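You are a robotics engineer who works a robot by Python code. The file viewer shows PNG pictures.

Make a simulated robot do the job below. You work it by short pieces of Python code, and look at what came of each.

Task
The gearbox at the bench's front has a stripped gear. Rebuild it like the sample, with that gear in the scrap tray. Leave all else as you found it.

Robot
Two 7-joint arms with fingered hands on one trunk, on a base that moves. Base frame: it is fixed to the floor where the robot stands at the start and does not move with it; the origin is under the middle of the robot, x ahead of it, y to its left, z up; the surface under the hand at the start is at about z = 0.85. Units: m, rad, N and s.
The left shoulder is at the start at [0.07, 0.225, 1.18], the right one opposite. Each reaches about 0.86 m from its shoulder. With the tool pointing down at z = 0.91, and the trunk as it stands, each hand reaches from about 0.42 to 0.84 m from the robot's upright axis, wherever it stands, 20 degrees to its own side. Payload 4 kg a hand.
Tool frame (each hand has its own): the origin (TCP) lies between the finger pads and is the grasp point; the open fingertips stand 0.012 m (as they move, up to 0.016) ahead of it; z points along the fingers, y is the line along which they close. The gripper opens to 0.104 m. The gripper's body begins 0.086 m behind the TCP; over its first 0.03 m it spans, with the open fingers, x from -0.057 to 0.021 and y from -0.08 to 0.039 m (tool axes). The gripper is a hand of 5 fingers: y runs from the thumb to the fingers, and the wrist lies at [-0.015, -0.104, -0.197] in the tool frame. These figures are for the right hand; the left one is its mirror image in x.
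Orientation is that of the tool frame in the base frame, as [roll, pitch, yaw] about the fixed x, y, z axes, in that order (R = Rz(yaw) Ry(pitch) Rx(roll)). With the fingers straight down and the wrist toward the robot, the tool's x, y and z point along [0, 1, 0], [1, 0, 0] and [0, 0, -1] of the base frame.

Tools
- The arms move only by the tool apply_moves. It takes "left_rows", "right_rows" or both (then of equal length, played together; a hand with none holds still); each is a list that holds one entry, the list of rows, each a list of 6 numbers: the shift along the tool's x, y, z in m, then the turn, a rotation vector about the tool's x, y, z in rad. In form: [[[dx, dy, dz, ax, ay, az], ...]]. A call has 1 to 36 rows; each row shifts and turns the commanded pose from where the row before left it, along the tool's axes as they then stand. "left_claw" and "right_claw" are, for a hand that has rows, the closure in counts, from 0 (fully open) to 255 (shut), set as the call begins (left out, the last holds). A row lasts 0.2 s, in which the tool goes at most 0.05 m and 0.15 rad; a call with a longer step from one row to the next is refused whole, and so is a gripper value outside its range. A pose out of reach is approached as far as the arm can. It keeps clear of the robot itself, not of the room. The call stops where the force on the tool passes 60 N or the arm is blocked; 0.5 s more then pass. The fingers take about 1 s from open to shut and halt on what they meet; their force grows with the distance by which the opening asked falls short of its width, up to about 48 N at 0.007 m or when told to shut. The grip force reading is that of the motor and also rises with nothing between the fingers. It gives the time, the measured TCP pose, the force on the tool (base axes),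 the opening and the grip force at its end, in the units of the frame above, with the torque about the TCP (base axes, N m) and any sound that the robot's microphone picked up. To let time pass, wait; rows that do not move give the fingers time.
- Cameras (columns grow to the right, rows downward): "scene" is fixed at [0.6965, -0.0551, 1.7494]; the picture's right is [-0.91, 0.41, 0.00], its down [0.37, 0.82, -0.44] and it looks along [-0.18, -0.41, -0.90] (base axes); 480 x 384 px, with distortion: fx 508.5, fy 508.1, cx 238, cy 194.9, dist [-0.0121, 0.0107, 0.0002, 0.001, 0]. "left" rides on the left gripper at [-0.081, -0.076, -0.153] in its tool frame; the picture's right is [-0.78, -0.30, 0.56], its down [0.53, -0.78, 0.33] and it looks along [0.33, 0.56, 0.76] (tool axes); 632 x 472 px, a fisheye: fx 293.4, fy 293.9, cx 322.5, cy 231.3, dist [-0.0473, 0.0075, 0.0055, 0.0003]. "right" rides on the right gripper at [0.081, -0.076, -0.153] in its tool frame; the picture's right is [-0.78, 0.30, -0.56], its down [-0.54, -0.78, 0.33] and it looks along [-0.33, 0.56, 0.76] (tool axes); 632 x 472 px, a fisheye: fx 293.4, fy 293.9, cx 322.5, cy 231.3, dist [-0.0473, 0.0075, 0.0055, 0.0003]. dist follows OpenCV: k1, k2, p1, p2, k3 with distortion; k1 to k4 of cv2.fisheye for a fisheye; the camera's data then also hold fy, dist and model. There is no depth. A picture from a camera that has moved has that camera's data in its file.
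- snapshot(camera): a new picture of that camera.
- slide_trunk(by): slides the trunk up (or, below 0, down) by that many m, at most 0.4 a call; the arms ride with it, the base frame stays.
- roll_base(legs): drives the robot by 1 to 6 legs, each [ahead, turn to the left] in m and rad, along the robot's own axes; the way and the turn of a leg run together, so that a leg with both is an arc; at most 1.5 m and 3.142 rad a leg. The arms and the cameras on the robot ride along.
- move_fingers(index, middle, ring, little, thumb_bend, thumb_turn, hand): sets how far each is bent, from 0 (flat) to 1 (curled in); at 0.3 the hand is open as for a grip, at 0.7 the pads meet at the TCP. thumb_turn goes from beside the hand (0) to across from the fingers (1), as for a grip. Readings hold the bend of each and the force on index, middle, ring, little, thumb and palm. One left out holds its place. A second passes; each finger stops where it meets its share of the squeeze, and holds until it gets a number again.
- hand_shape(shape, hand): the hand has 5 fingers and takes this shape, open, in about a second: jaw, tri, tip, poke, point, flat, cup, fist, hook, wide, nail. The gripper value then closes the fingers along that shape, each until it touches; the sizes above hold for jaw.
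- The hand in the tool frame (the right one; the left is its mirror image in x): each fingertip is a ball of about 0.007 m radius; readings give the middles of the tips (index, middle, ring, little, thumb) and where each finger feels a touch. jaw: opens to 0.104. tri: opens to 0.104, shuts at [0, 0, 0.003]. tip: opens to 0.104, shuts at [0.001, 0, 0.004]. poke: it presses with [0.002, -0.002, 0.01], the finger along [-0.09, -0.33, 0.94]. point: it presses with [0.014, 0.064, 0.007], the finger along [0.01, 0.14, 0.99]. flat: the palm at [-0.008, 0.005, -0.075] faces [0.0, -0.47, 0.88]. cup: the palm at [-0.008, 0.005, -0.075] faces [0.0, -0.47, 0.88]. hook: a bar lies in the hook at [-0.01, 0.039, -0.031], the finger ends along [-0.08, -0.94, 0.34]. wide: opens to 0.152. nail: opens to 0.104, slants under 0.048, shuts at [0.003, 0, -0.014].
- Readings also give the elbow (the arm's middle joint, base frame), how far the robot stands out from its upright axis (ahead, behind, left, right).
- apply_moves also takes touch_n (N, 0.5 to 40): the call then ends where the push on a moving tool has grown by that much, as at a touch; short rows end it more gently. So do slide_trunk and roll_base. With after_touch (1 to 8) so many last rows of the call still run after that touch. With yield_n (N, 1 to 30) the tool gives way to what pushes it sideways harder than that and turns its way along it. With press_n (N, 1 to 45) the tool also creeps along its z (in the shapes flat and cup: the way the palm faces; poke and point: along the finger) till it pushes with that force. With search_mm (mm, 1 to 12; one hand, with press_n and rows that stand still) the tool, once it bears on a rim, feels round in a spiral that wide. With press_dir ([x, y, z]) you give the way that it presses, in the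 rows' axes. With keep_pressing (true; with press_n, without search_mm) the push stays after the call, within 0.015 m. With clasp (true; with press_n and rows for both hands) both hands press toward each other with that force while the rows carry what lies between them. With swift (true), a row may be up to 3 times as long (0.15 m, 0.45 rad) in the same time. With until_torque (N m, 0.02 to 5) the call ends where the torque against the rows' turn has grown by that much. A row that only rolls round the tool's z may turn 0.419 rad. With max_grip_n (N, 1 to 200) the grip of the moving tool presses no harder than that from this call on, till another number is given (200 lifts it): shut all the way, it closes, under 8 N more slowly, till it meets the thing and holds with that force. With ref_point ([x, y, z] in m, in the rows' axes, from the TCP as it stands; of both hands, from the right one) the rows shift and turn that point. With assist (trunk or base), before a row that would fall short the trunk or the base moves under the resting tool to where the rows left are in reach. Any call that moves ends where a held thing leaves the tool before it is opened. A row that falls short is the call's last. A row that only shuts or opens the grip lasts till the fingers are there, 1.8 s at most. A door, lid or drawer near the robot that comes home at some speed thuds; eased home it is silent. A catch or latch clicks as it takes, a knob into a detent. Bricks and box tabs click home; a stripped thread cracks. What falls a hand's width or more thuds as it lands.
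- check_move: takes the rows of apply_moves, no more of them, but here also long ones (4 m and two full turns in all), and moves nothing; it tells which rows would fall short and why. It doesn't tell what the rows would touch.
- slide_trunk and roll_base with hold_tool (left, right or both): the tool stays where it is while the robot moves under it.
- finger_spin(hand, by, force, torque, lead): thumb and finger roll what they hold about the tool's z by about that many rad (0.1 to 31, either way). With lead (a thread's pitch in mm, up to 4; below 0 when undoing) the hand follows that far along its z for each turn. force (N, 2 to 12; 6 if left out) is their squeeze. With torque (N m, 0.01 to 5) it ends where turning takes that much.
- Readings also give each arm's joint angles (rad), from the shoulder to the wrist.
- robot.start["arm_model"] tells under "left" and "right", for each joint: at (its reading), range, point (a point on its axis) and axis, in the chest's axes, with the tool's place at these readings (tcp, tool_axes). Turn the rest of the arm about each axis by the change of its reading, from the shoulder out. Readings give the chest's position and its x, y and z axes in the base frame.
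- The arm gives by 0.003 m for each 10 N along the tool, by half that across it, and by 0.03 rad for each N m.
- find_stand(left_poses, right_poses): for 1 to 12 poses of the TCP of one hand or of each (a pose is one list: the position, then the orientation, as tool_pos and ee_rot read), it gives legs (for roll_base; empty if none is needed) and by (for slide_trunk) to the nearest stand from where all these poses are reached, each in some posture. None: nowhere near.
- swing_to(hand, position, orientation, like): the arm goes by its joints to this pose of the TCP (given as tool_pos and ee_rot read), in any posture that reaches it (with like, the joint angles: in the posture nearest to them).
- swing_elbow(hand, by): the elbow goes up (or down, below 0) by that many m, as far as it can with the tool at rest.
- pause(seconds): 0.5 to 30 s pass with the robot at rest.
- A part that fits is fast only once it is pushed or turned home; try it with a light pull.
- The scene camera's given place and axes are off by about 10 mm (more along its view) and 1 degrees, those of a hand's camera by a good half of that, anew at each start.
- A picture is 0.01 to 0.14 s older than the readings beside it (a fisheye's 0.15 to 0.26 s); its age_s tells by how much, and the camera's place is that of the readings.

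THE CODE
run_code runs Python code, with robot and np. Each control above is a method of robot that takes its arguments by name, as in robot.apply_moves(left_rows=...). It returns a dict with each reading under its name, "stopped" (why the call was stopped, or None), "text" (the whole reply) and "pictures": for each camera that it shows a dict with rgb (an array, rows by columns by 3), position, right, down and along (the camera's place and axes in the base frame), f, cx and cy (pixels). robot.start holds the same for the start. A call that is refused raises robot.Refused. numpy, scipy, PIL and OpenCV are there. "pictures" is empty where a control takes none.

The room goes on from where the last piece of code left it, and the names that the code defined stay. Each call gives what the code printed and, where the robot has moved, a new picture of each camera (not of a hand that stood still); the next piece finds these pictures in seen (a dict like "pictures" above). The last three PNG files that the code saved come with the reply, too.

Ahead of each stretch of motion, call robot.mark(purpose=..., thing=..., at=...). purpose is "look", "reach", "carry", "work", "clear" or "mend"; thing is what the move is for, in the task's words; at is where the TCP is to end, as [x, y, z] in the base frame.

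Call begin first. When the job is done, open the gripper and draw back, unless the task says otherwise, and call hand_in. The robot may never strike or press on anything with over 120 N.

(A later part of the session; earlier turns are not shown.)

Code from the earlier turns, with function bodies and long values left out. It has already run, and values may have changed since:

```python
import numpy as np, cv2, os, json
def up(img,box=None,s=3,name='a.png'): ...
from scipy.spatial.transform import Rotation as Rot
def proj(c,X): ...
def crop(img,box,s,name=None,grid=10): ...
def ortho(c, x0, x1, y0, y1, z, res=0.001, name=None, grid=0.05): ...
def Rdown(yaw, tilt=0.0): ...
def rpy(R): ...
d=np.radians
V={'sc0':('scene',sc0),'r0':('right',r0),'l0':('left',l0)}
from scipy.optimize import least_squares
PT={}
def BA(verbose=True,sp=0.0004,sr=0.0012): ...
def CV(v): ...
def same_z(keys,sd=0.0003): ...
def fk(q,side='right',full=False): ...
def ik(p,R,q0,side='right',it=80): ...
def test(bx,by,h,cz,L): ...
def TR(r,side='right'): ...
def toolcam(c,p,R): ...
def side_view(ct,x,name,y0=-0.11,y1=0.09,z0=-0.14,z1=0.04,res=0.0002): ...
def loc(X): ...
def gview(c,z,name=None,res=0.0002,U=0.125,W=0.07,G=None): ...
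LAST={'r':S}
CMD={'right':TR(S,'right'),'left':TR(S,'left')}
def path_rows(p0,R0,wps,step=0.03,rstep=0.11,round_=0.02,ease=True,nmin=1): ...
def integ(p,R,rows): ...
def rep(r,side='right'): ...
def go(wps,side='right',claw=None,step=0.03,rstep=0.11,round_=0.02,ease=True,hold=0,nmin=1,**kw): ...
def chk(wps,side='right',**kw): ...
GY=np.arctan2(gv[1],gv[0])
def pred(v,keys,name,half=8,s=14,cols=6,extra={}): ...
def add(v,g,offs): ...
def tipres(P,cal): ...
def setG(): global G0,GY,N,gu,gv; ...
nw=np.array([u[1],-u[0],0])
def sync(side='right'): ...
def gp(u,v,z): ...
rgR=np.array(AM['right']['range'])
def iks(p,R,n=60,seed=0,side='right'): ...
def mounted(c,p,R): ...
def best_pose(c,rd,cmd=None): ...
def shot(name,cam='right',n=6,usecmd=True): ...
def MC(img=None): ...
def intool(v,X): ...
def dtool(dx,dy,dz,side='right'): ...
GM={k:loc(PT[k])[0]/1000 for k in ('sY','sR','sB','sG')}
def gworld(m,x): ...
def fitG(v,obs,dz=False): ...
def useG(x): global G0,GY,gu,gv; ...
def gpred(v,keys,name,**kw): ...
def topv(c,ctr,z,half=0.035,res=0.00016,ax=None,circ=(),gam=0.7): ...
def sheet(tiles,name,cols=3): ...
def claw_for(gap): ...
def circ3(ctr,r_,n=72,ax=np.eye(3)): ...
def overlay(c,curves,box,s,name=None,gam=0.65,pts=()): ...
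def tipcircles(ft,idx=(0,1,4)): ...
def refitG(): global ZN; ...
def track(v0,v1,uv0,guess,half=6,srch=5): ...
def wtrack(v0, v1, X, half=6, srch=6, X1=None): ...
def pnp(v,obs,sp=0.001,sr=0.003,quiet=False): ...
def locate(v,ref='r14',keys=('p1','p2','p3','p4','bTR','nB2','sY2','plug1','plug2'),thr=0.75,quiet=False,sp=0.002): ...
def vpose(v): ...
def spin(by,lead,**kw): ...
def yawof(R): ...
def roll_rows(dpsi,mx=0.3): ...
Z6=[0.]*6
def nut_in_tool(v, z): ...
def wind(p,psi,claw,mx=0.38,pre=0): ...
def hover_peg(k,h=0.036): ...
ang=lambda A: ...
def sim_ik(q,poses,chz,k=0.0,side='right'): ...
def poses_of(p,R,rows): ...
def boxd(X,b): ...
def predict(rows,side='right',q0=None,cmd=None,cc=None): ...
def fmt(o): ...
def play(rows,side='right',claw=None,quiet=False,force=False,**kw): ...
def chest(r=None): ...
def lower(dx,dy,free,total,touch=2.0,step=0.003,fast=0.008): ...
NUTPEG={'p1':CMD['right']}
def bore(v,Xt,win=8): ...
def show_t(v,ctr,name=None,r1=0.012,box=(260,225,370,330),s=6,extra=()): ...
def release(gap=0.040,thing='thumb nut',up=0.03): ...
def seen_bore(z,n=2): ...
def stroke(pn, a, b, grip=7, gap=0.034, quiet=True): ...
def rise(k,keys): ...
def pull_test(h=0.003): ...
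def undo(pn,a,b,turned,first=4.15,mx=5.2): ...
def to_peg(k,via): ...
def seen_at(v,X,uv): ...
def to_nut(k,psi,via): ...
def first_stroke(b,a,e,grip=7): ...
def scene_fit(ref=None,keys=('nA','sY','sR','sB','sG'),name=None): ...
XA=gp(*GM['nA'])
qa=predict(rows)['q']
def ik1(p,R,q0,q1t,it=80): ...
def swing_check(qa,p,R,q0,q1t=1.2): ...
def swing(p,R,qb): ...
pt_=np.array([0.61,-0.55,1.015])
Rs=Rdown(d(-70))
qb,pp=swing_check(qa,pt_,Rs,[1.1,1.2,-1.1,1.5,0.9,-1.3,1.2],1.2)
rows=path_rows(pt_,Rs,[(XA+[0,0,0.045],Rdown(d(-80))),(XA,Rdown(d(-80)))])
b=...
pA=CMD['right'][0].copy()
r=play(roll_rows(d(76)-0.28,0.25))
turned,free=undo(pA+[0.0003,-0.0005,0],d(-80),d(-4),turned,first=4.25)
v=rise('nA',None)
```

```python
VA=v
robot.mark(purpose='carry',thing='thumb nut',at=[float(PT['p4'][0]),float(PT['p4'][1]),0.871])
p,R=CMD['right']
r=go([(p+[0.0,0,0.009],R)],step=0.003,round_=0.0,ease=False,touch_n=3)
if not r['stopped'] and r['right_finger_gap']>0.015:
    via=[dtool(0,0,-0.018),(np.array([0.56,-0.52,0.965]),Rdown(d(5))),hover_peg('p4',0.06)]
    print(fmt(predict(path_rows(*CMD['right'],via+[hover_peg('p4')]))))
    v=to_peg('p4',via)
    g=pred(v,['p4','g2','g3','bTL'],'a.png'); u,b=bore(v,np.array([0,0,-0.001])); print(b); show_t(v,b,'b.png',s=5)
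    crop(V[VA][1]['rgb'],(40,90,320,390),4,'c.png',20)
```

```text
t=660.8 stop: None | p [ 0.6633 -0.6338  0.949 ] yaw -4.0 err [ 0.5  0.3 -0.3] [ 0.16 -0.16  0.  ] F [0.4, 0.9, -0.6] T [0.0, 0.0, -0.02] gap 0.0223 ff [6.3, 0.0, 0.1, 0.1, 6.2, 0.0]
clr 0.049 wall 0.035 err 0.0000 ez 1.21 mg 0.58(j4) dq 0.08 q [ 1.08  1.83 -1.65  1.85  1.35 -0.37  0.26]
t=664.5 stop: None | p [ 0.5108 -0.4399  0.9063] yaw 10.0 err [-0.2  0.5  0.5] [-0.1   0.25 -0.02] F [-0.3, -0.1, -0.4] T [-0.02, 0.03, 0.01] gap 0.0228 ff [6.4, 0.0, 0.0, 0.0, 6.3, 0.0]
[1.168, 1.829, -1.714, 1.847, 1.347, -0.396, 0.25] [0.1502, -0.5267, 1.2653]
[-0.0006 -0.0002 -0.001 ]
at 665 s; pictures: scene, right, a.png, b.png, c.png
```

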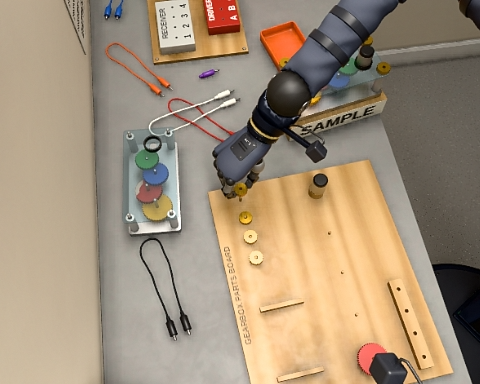

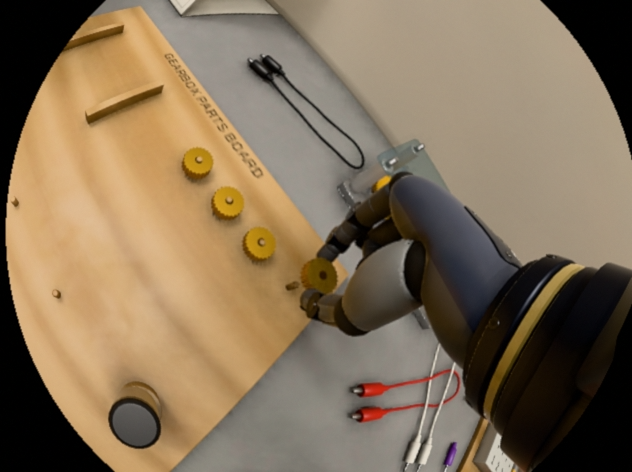

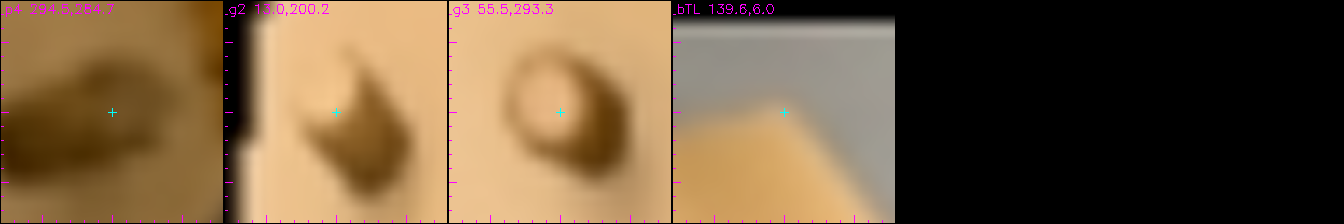

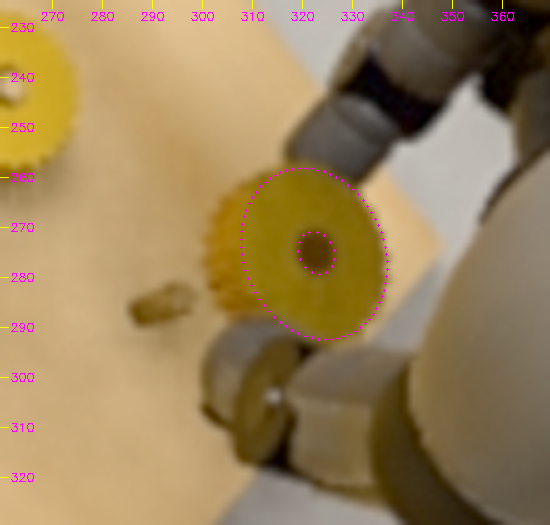

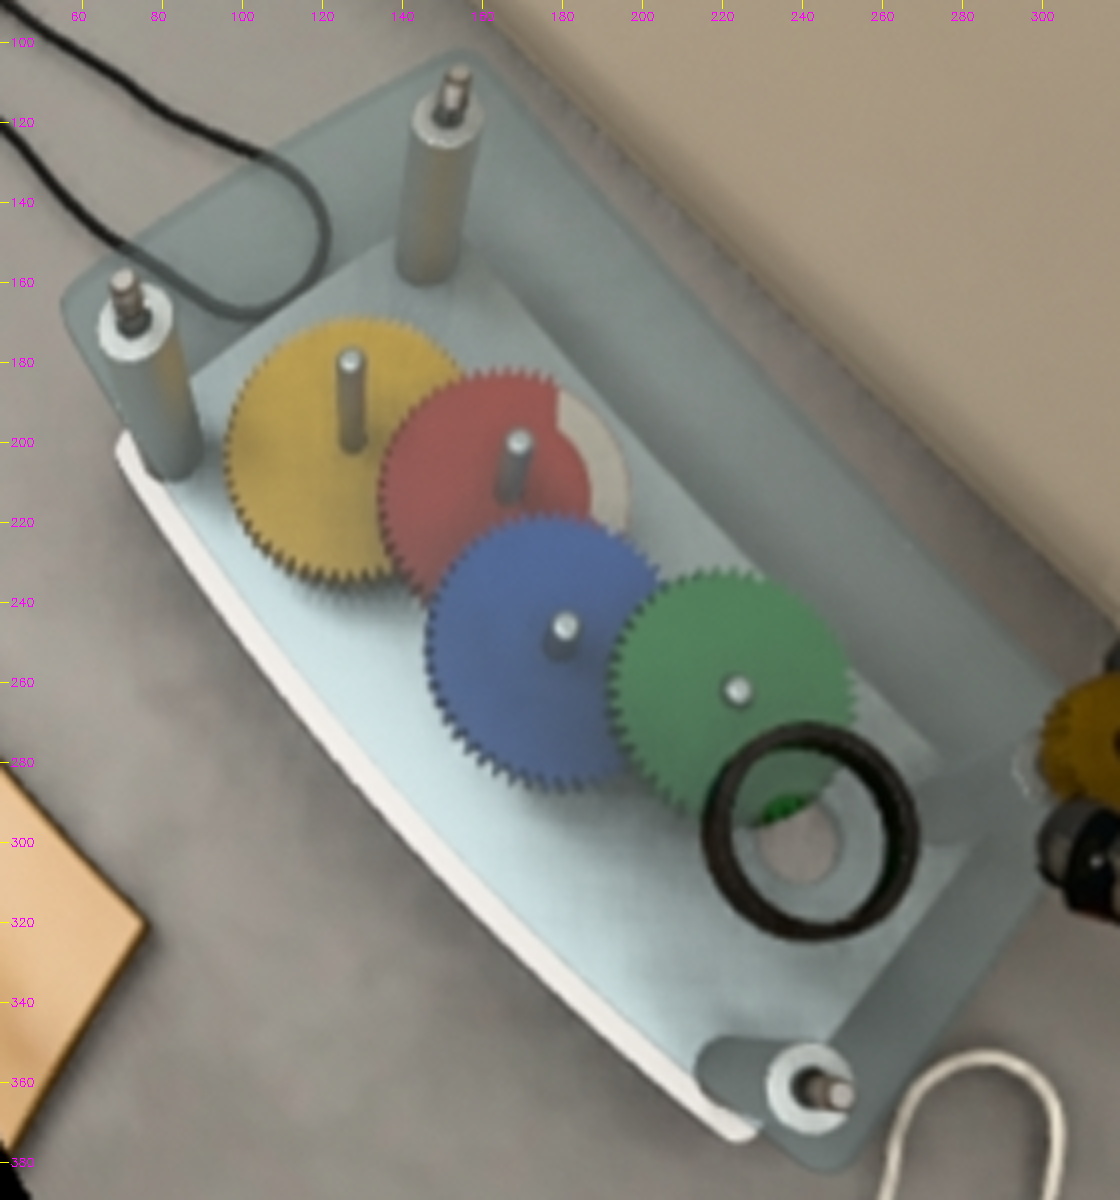

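```python
t_=seen_at(v,PT['p4'],(295.5,284.2)); print(t_,b)
r=lower(t_[0]-b[0],t_[1]-b[1],0.016,0.042)
NUTPEG['p4']=CMD['right']
c=shot('tmp',n=1,usecmd=False); overlay(c,[],(270,235,360,320),4,'b.png')
x=scene_fit(keys=('sY','sR','sB','sG'),name='c.png'); VS1='sc%d'%(len(V)-1)
oA={'sY':(126.7,179.2),'sR':(168.9,199.4),'sB':(180.6,245.9),'sG':(223.8,261.7)}
xh=fitG(VA,oA); useG(x)
pnp(VA,[(gp(*GM[k]),u) for k,u in oA.items()]+[(PT['bTR'],(76.3,321))],sp=0.002)
for k,u in {'nC':(154.1,108.5),'nD':(70.5,159.6),'nB':(249.6,363.3)}.items():
    X=gp(*GM[k]); s=least_squares(lambda z:proj(CV(VA),np.r_[X[:2],z])-u,[0.93]); print('stud',k,s.x,s.fun)
for k,u in {'nC':(151,119),'nD':(73,169.8),'nB':(241.7,361.3)}.items():
    X=gp(*GM[k]); s=least_squares(lambda z:proj(CV(VA),np.r_[X[:2],z])-u,[0.93]); print('post',k,s.x,s.fun)
for k,u in {'sY':(127.5,200),'sR':(166.7,212.5),'sB':(179.5,251.5)}.items():
    X=gp(*GM[k]); s=least_squares(lambda z:proj(CV(VA),np.r_[X[:2],z])-u,[0.93]); print('gear top',k,s.x,s.fun)
```

```text
[-0.0002  0.001   0.0371] [-0.0006 -0.0002 -0.001 ]
t=667.4 stop: stopped in row 12 (right hand): the force on the tool changed by as much as | p [ 0.5117 -0.4391  0.87  ] yaw 9.9 err [-0.3  0.8 -0. ] [-0.08  0.14 -0.13] F [-1.3, 0.5, 0.8] T [-0.06, -0.04, -0.03] gap 0.0232 ff [6.6, 0.0, 0.0, 0.1, 6.4, 0.0]
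went down 0.0358
['sY', 'sR', 'sB', 'sG']
sc48 [ 0.6551 -0.5387] -19.46580559268148 [] res [-0.   0.1  0.1 -0.1 -0.  -0.1  0.   0.2]
r46 [ 0.6558 -0.5375] -19.41570682318121 [] res [-0.1 -0.3 -0.2  0.2  0.  -0.2  0.3  0.2]
r46 dv [-0.8 -1.2  0.7  2.6  1.4 -5.1] res [-0.1  0.2 -0.1  0.5  0.2 -0.1  0.4 -0.1 -0.8 -0.5]
stud nC [0.927] [-0.7326 -0.1472]
stud nD [0.9274] [-0.9897  0.251 ]
stud nB [0.9273] [ 0.0109 -0.0639]
post nC [0.9142] [0.3092 0.0568]
post nD [0.9147] [-0.815  0.222]
post nB [0.9118] [-0.0952  0.5247]
gear top sY [0.8794] [-0.4437  0.0166]
gear top sR [0.8908] [-0.9155 -0.2126]
gear top sB [0.8997] [-0.8954 -0.3702]
at 667 s; pictures: scene, right, b.png, c.png
```

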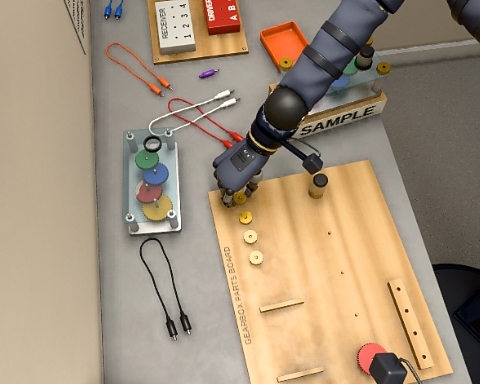

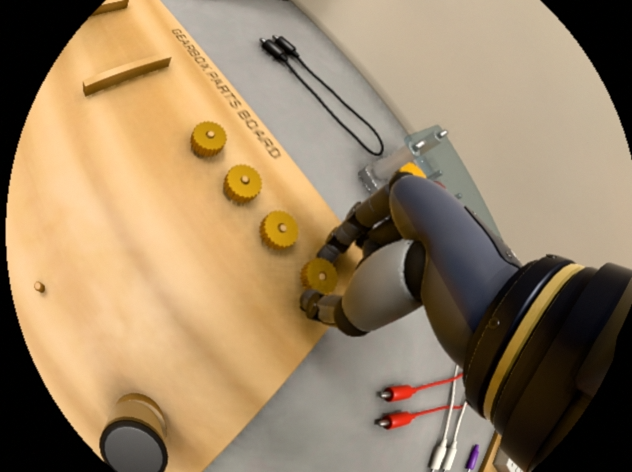

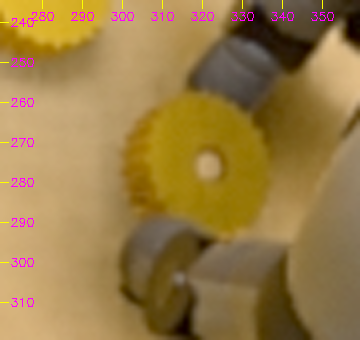

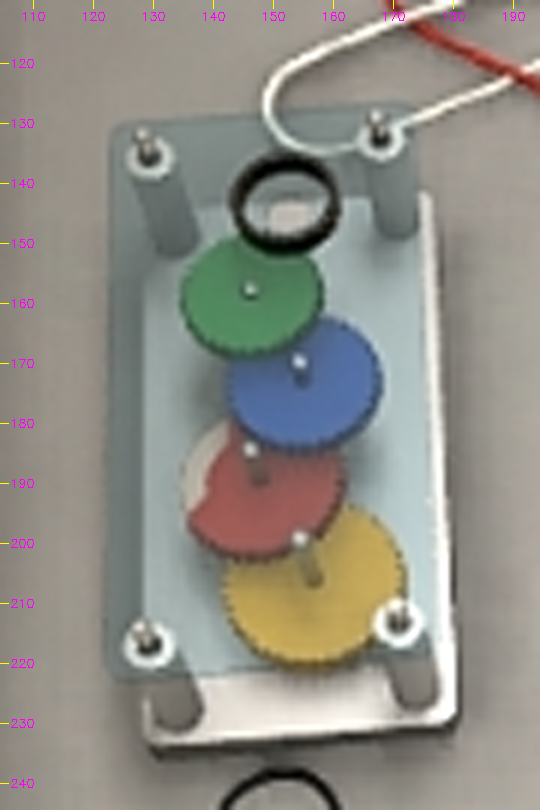

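```python
for k in ('nA','nB','nC','nD'): GM['t'+k[1]]=np.r_[GM[k][:2],0.9273]
s_=CV(VS1); ortho(s_,0.40,0.65,-0.35,-0.02,0.867,res=0.0004,name='a.png',grid=0.025)
BY=np.arctan2(*(PT['r1a']-PT['r1b'])[[1,0]]); bu=PT['p4']-PT['p1']; BY2=np.arctan2(bu[0],-bu[1]); print(np.degrees(BY),np.degrees(BY2))
LC=np.array([0.5457,-0.159,0.872])
rows=path_rows(*CMD['right'],[dtool(0,0,-0.05),(gp(0,-0.02,0.98),Rdown(GY)),(gp(0,0,0.9185),Rdown(GY))]); o=predict(rows); print(fmt(o))
rows=path_rows(gp(0,0,0.9185),Rdown(GY),[(gp(0,0,0.96),Rdown(GY)),(LC+[0,0,0.08],Rdown(d(-12))),(LC,Rdown(d(-12)))]); o=predict(rows,q0=o['q'],cmd=(gp(0,0,0.9185),Rdown(GY))); print(fmt(o),o['elbow'])
```

```text
-12.693098919397885 -11.740120816459404
clr 0.027 wall 0.067 err 0.0000 ez 1.22 mg 0.67(j4) dq 0.05 q [ 1.2   1.46 -1.56  1.23  1.3  -0.63  0.58]
clr 0.110 wall 0.067 err 0.0000 ez 1.16 mg 0.34(j4) dq 0.04 q [ 1.11  1.08 -1.62  2.07  0.48 -1.31  1.71] [ 0.3472 -0.4325  1.1643]
at 667 s; pictures: a.png
```

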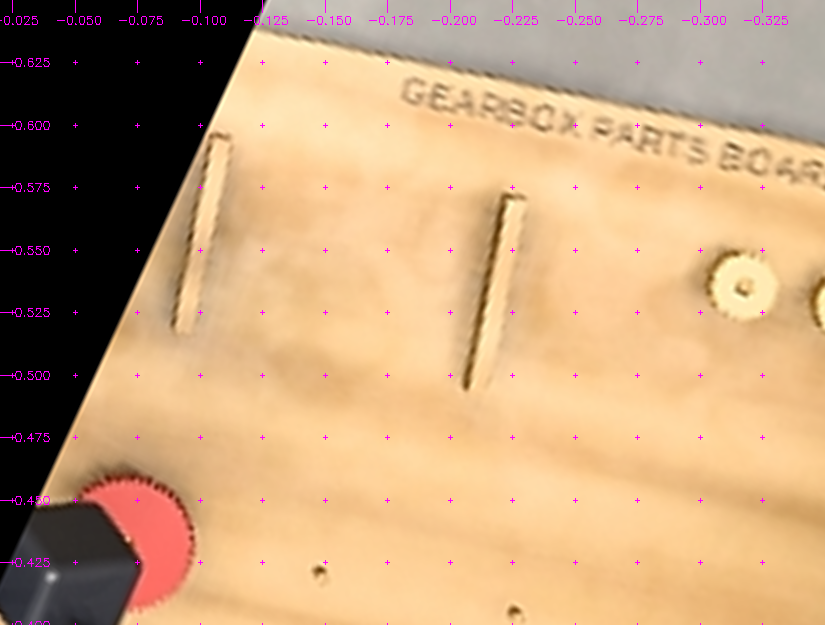

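```python
LC=np.array([0.545,-0.16,0.872])
release(up=0.04); r=go([dtool(0,0,-0.04)],step=0.02)
tg=gp(0.002,0,0.94); robot.mark(purpose='reach',thing='lid',at=[float(v) for v in gp(0.002,0,0.9185)])
r=robot.hand_shape(shape='tri',hand='right'); LAST['r']=r; print(r['right_fingertips'])
r=go([(np.array([0.56,-0.47,0.975]),Rdown(d(-3))),(gp(0.002,-0.008,0.975),Rdown(GY)),(tg,Rdown(GY))],claw=0,step=0.025,hold=3); print(r['right_joint angles'],r['right_fingertips'])
v='r%d'%len(V); shot(v,n=3,usecmd=False); VL0=v
g=gpred(v,['tC','tD','tB','sY','sR','sB'],'a.png'); print(g)
gview(CV(v),0.9183,'b.png')
```

```text
t=670.0 stop: None | p [ 0.5103 -0.4378  0.9098] yaw 9.9 err [-1.7  2.1 -0.2] [-0.1   0.25 -0.13] F [0.3, -0.4, 0.1] T [0.0, 0.0, 0.0] gap 0.0419 ff [0.0, 0.1, 0.0, 0.0, 0.1, 0.1]
[[0.009, 0.0583, 0.0028], [-0.0092, 0.0519, 0.0042], [-0.0249, -0.0073, -0.0548], [-0.0362, -0.0078, -0.0626], [0.0003, -0.059, 0.0018]]
t=674.5 stop: None | p [ 0.6555 -0.5388  0.9399] yaw -19.5 err [ 1.1  1.8 -0.1] [ 0.24 -0.18 -0.  ] F [-0.1, 0.6, 0.1] T [-0.03, -0.04, -0.01] gap 0.0967 ff [0.0, 0.0, 0.1, 0.0, 0.0, 0.1]
[1.157, 1.487, -1.454, 1.253, 1.3, -0.689, 0.552] [[0.0088, 0.0594, 0.003], [-0.0094, 0.0595, 0.0043], [-0.0249, -0.0073, -0.0548], [-0.0362, -0.0078, -0.0626], [0.0003, -0.059, 0.0018]]
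{'tC': (np.float64(230.5), np.float64(172.8)), 'tD': (np.float64(175.0), np.float64(260.6)), 'tB': (np.float64(383.6), np.float64(366.9)), 'sY': (np.float64(233.3), np.float64(255.2)), 'sR': (np.float64(279.3), np.float64(261.2)), 'sB': (np.float64(305.2), np.float64(298.2))}
at 676 s; pictures: scene, right, a.png, b.png
```

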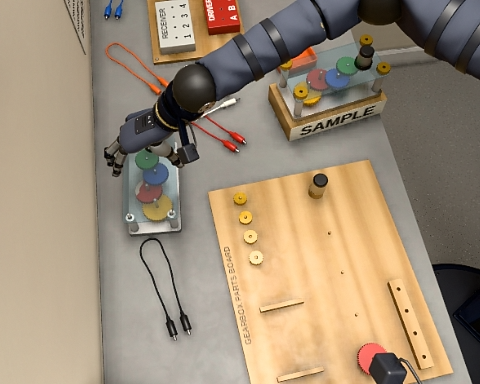

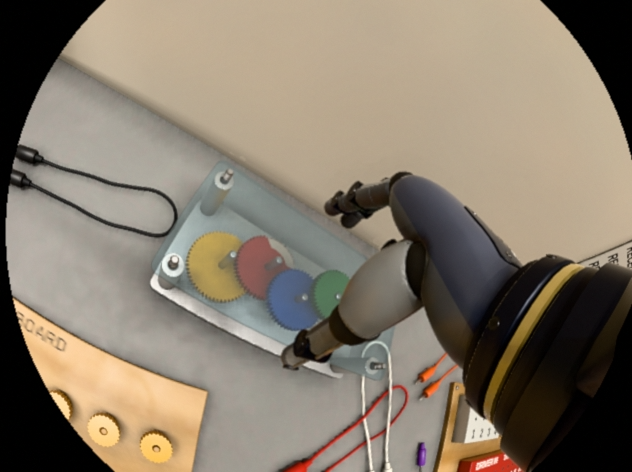

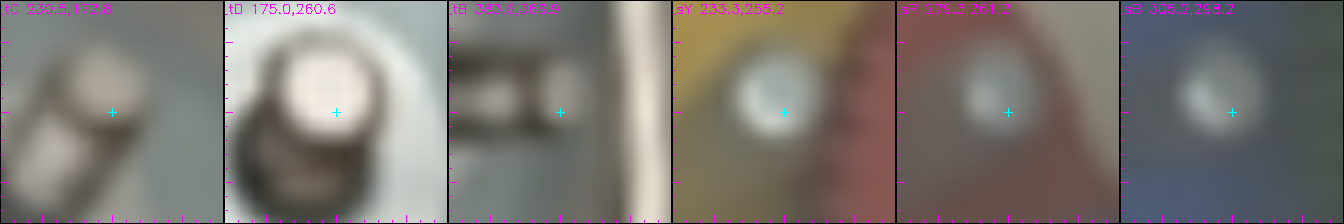

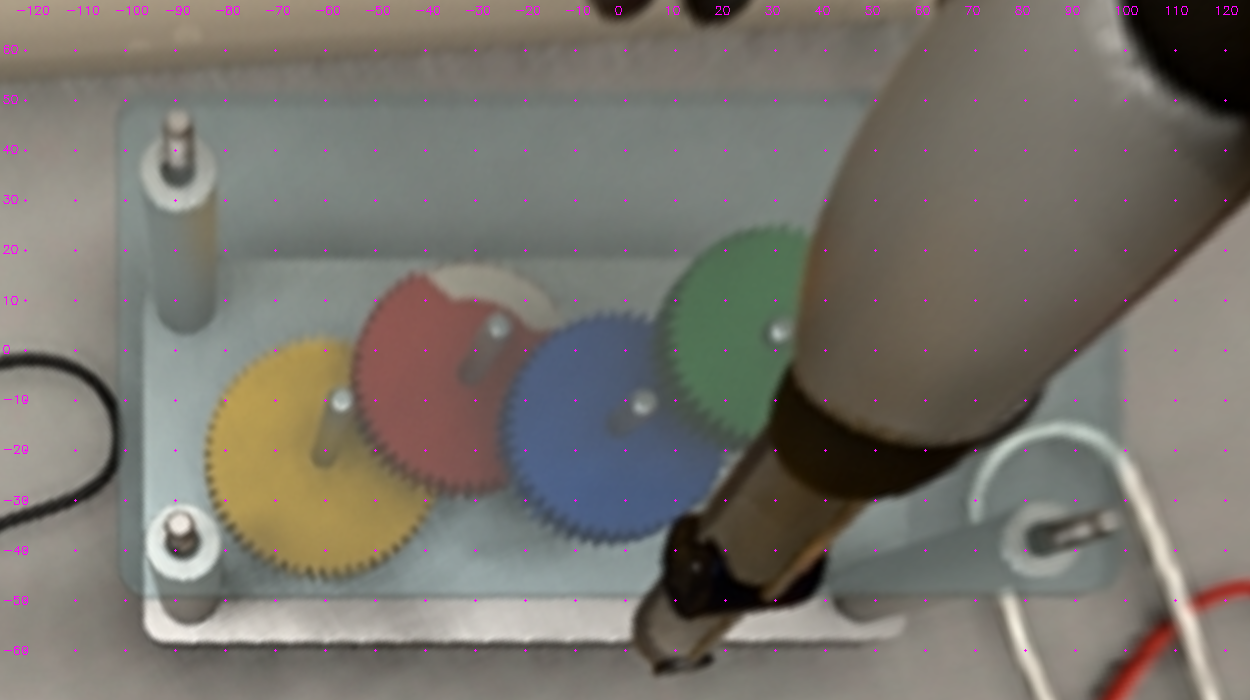

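```python
def gpnp(v,g,offs,**kw):
    ob=[(gp(*GM[k]),np.array(g[k])+o) for k,o in offs.items()]; pnp(v,ob,sp=0.0015,**kw)
gpnp(v,g,{'tC':(-.7,-1.9),'tD':(-.8,-1.3),'tB':(0,-1.3),'sY':(-.6,-1.3),'sR':(-.6,-1.2),'sB':(-.6,-1.3)})
t_=intool(v,gp(0.002,0,0.9183))[0]; print(t_,intool(v,gp(0.102,0,0.9183))[0])
r=go([dtool(t_[0],t_[1]-0.0002,0.008),dtool(t_[0],t_[1]-0.0002,t_[2])],step=0.005,round_=0.001,ease=False,touch_n=5)
if not r['stopped']:
    r=play([Z6]*5,claw=255,max_grip_n=8); print(r['right_fingertips'],r.get('right_touch'),r['right_gripper_force'])
    LID_GRASP=CMD['right']
    v='r%d'%len(V); shot(v,n=2,usecmd=False); VL1=v
    robot.mark(purpose='carry',thing='lid',at=[float(x) for x in LC])
    r=go([dtool(0,0,-0.018)],step=0.003,ease=False,touch_n=5,hold=2); print(r['right_fingertips'],r.get('right_touch'),r['right_gripper_force'])
    v='r%d'%len(V); shot(v,n=2,usecmd=False); VL2=v
    crop(V[v][1]['rgb'],(120,120,440,410),4,'b.png',20)
```

```text
r49 dv [-0.4 -0.4 -0.6 -0.9  0.7 -2.9] res [-0.   0.4 -0.1 -0.1 -0.1  0.2 -0.1 -0.1  0.1 -0.2  0.2 -0. ]
[-0.0009 -0.0005  0.0204] [-0.1009 -0.0002  0.0201]
t=679.8 stop: None | p [ 0.6543 -0.5409  0.9195] yaw -19.5 err [ 0.8  0.3 -0.1] [ 0.24 -0.18 -0.  ] F [0.1, -0.4, -0.7] T [0.02, 0.03, -0.03] gap 0.0967 ff [0.1, 0.1, 0.1, 0.0, 0.0, 0.1]
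t=681.8 stop: None | p [ 0.6542 -0.5409  0.9199] yaw -19.5 err [0.7 0.3 0.3] [ 0.28 -0.06 -0.  ] F [1.1, -0.1, 0.5] T [0.04, 0.03, 0.02] gap 0.0931 ff [6.0, 4.0, 0.1, 0.0, 10.0, 0.1]
[[0.0088, 0.0545, 0.0031], [-0.0091, 0.0548, 0.0037], [-0.0252, -0.0066, -0.0644], [-0.036, -0.0066, -0.0688], [0.0006, -0.0554, 0.0022]] [[0.0097, 0.0499, -0.0014], [-0.0096, 0.0496, 0.0032], None, None, [-0.0006, -0.0505, -0.0016]] 7.9
t=683.6 stop: None | p [ 0.6543 -0.5401  0.9377] yaw -19.5 err [0.8 1.1 0.1] [ 0.29 -0.2  -0.  ] F [-0.4, 0.6, -0.8] T [-0.03, 0.02, -0.01] gap 0.093 ff [6.2, 3.5, 0.0, 0.0, 9.7, 0.1]
[[0.0088, 0.0545, 0.0031], [-0.0091, 0.0548, 0.0037], [-0.0249, -0.0048, -0.0651], [-0.0367, -0.0047, -0.0713], [0.0006, -0.0554, 0.0022]] [[0.0087, 0.0503, -0.0011], [-0.0094, 0.0503, 0.0023], None, None, [0.0002, -0.0497, -0.0008]] 8.1
at 684 s; pictures: scene, right, b.png
```

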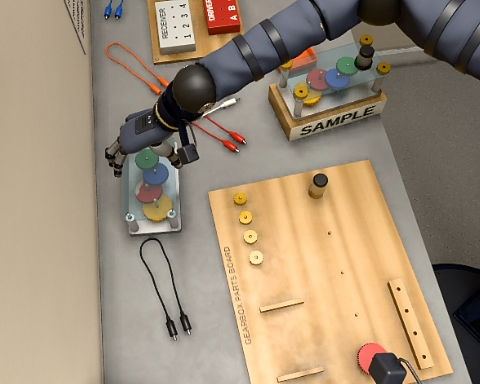

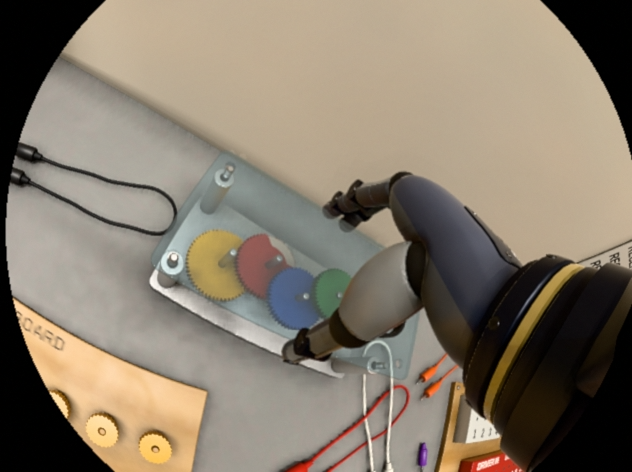

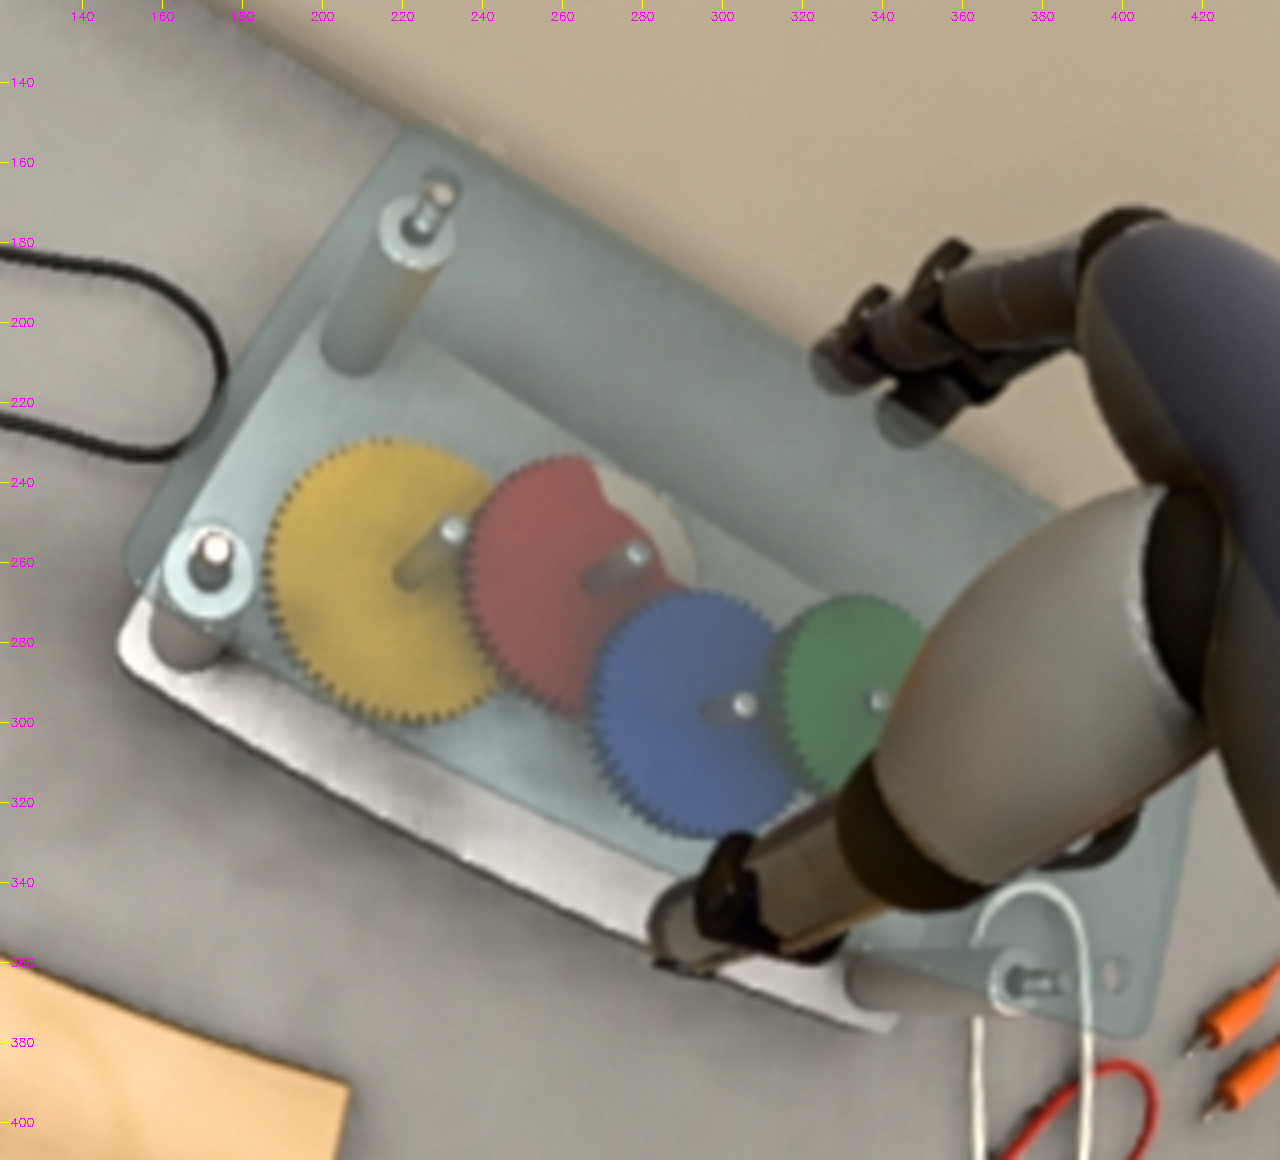

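```python
pnp(VL2,[(gp(*GM[k]),u) for k,u in {'sY':(232.7,251.5),'sR':(278.5,257.8),'sB':(305.5,295.4),'tD':(173.3,256.7),'tB':(383,365)}.items()]+[(PT['bTR'],(206.8,391))],sp=0.002)
for k,u in {'nC':(229.6,166.8),'nD':(173,256),'nB':(397.3,363)}.items():
    X=gp(*GM[k]); s=least_squares(lambda z:proj(CV(VL2),np.r_[X[:2],z])-u,[0.93]); print('hole',k,s.x,s.fun)
print(vpose(VL2)[0])
a=gview(CV(VL2),0.936,'a.png')
```

```text
r51 dv [-0.3  0.4  0.1 -1.9 -0.1 -0.8] res [-0.3  0.2  0.3  0.2 -0.6 -0.   0.1 -0.   1.   0.  -0.2 -0.4]
hole nC [0.9294] [1.0934 0.6702]
hole nD [0.9282] [0.6123 0.2346]
hole nB [0.9419] [0.0656 1.5383]
[ 0.6543 -0.5407  0.9373]
at 684 s; pictures: a.png
```

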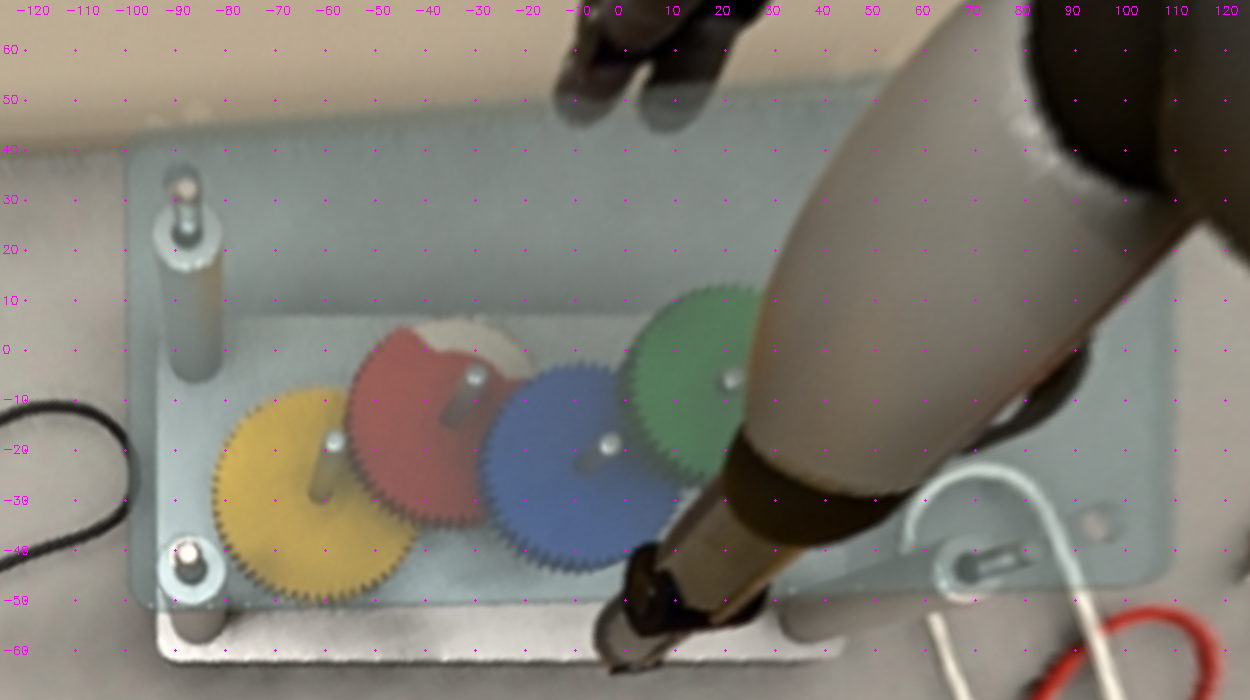

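```python
r=go([dtool(0,0,-0.022)],step=0.004,ease=False,touch_n=4,hold=2); print(r['right_fingertips'],r.get('right_touch'),r['right_gripper_force'])
v='r%d'%len(V); shot(v,n=2,usecmd=False); VL3=v
crop(V[v][1]['rgb'],(120,120,440,410),4,'b.png',20)
```

```text
t=685.4 stop: None | p [ 0.654  -0.5409  0.9585] yaw -19.5 err [ 0.5  0.3 -1.1] [ 0.24 -0.18 -0.  ] F [0.6, 0.2, -0.2] T [0.0, 0.01, 0.01] gap 0.093 ff [6.0, 3.4, 0.1, 0.0, 9.6, 0.0]
[[0.0088, 0.0545, 0.0031], [-0.0091, 0.0548, 0.0037], [-0.0249, -0.0048, -0.0651], [-0.0367, -0.0047, -0.0713], [0.0006, -0.0554, 0.0022]] [[0.0096, 0.0495, -0.0013], [-0.008, 0.0498, 0.0022], None, None, [0.0004, -0.0497, -0.0008]] 8.0
at 685 s; pictures: scene, right, b.png
```

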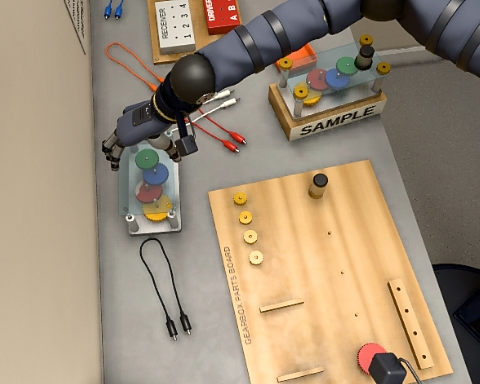

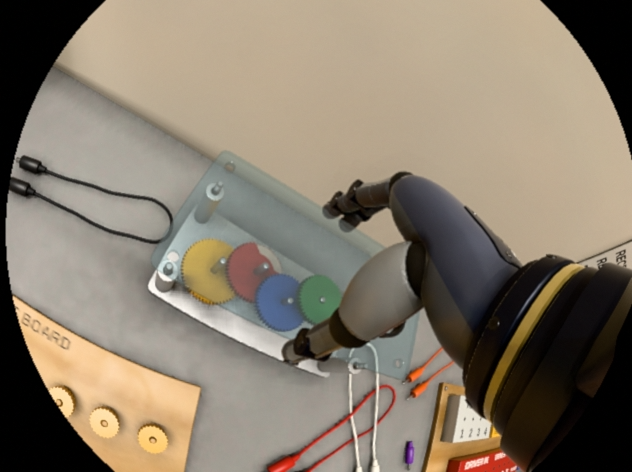

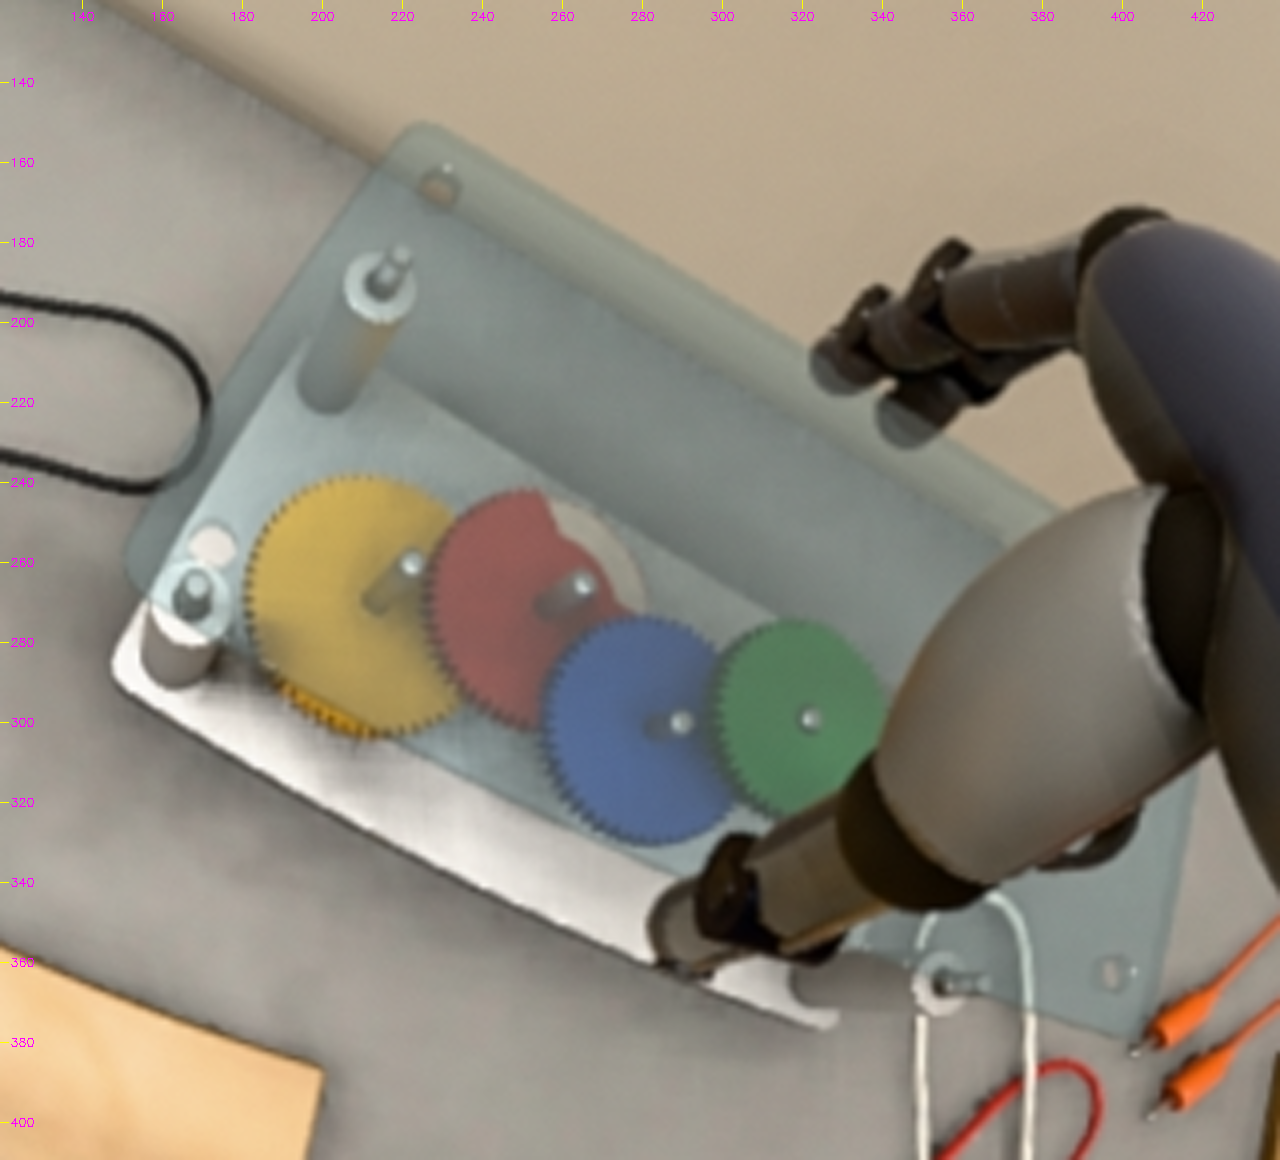

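```python
LH={'A':np.array([-0.088,0.038,0]),'B':np.array([-0.088,-0.038,0]),'C':np.array([0.088,0.038,0]),'D':np.array([0.088,-0.038,0])}
def lid_fit(obs,z0=0.002):
    def f(x):
        R=Rot.from_rotvec(x[3:]).as_matrix()
        return np.r_[np.concatenate([proj(MC(),x[:3]+R@LH[k])-np.array(u) for k,u in obs.items()])/0.3,(x[2]-z0)/0.002,x[3]/0.03]
    s=least_squares(f,np.zeros(6),x_scale=0.001); print('lid in hand',s.x[:3],np.degrees(s.x[3:]),np.round(s.fun,1)); return s.x[:3],Rot.from_rotvec(s.x[3:]).as_matrix()
lp,lR=lid_fit({'C':(229.3,167),'D':(172.4,255.8),'B':(397.3,362.7)})
def tcp_for(pw,Rw,lp,lR):
    R=Rw@lR.T; return (np.array(pw)-R@lp,R)
hov=tcp_for([LC[0],LC[1],0.869+0.025],Rdown(d(-12)),lp,lR)
r=go([(CMD['right'][0]+[-0.03,0.03,0.01],CMD['right'][1]),(hov[0]+[0.01,-0.05,0.06],hov[1]),hov],step=0.022,hold=2); print(r['right_joint angles'],r.get('right_touch'))
v='r%d'%len(V); shot(v,n=2,usecmd=False); up(V[v][1]['rgb'],None,2,'a.png')
```

```text
lid in hand [0.0035 0.0007 0.0017] [-1.0289 -5.37   -0.3603] [-0.6 -0.2  0.6 -0.1  0.   0.3 -0.1 -0.6]
t=691.0 stop: None | p [ 0.5438 -0.1638  0.8948] yaw -12.3 err [ 0.3 -0.4 -0.6] [-0.06 -0.09  0.04] F [0.4, -0.9, -1.4] T [0.0, -0.01, 0.0] gap 0.0926 ff [6.1, 3.2, 0.1, 0.0, 9.3, 0.0]
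[1.115, 1.176, -1.571, 2.124, 0.534, -1.23, 1.707] [[0.0087, 0.0495, -0.0006], [-0.0077, 0.0493, 0.0012], None, None, [-0.0003, -0.0499, -0.0015]]
at 691 s; pictures: scene, right, a.png
```

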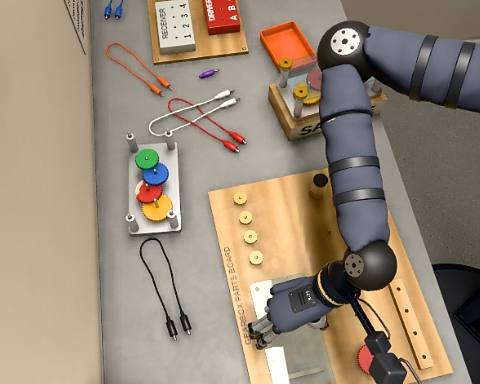

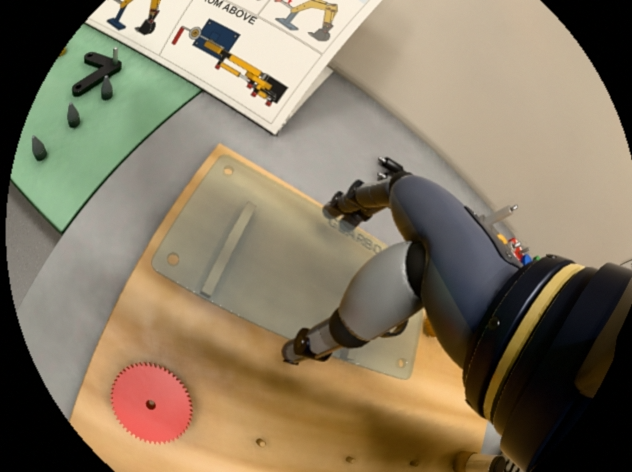

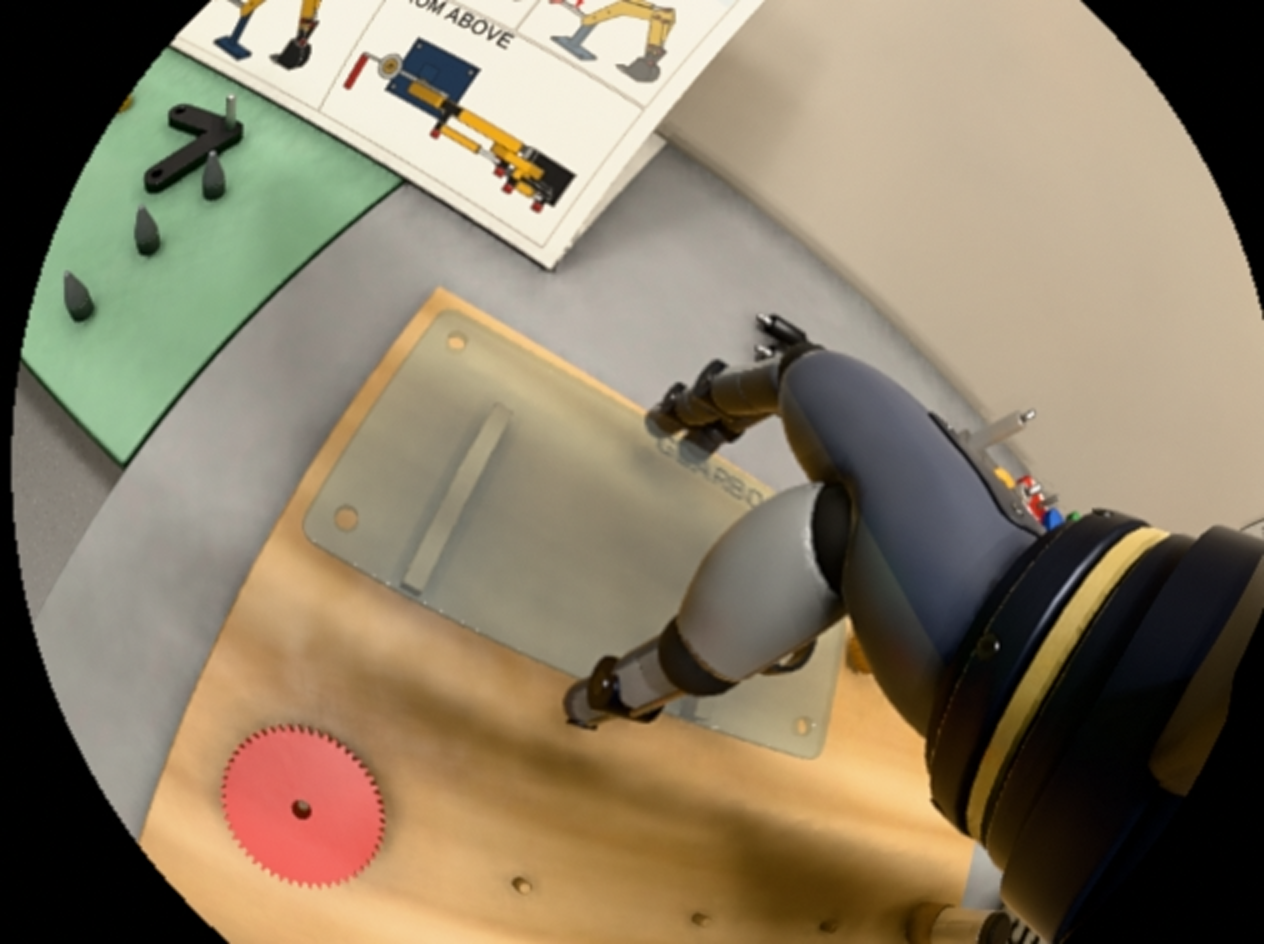

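```python
VSP=v
lp,lR=lid_fit({'C':(228.4,171),'D':(173,259),'B':(401,363)})
tg=tcp_for([LC[0],LC[1],0.869+0.012],Rdown(d(-12)),lp,lR); e=(tg[0]-[0,0,0.017],tg[1])
rows=path_rows(*CMD['right'],[tg],0.006,0.05,0,False)+path_rows(*tg,[e],0.003,0.05,0,False)
r=play(rows,touch_n=2.0); print(r.get('right_touch'))
v='r%d'%len(V); shot(v,n=2,usecmd=False); crop(V[v][1]['rgb'],(120,120,440,410),3,'b.png',20)
```

```text
lid in hand [0.0028 0.0003 0.0018] [-0.6258 -7.6154 -0.4483] [-0.5 -0.1  0.5 -0.1  0.   0.3 -0.1 -0.4]
t=693.1 stop: stopped in row 8 (right hand): the force on the tool changed by as much as  | p [ 0.5439 -0.1637  0.8738] yaw -12.3 err [-0.2 -0.8 -0. ] [0.19 0.02 0.14] F [0.5, 0.1, -0.9] T [0.03, 0.02, -0.01] gap 0.0925 ff [6.1, 3.4, 0.0, 0.1, 9.1, 0.0]
[[0.0094, 0.0498, -0.0028], [-0.0083, 0.0512, 0.0005], None, None, [0.0002, -0.0497, -0.001]]
at 693 s; pictures: scene, right, b.png
```

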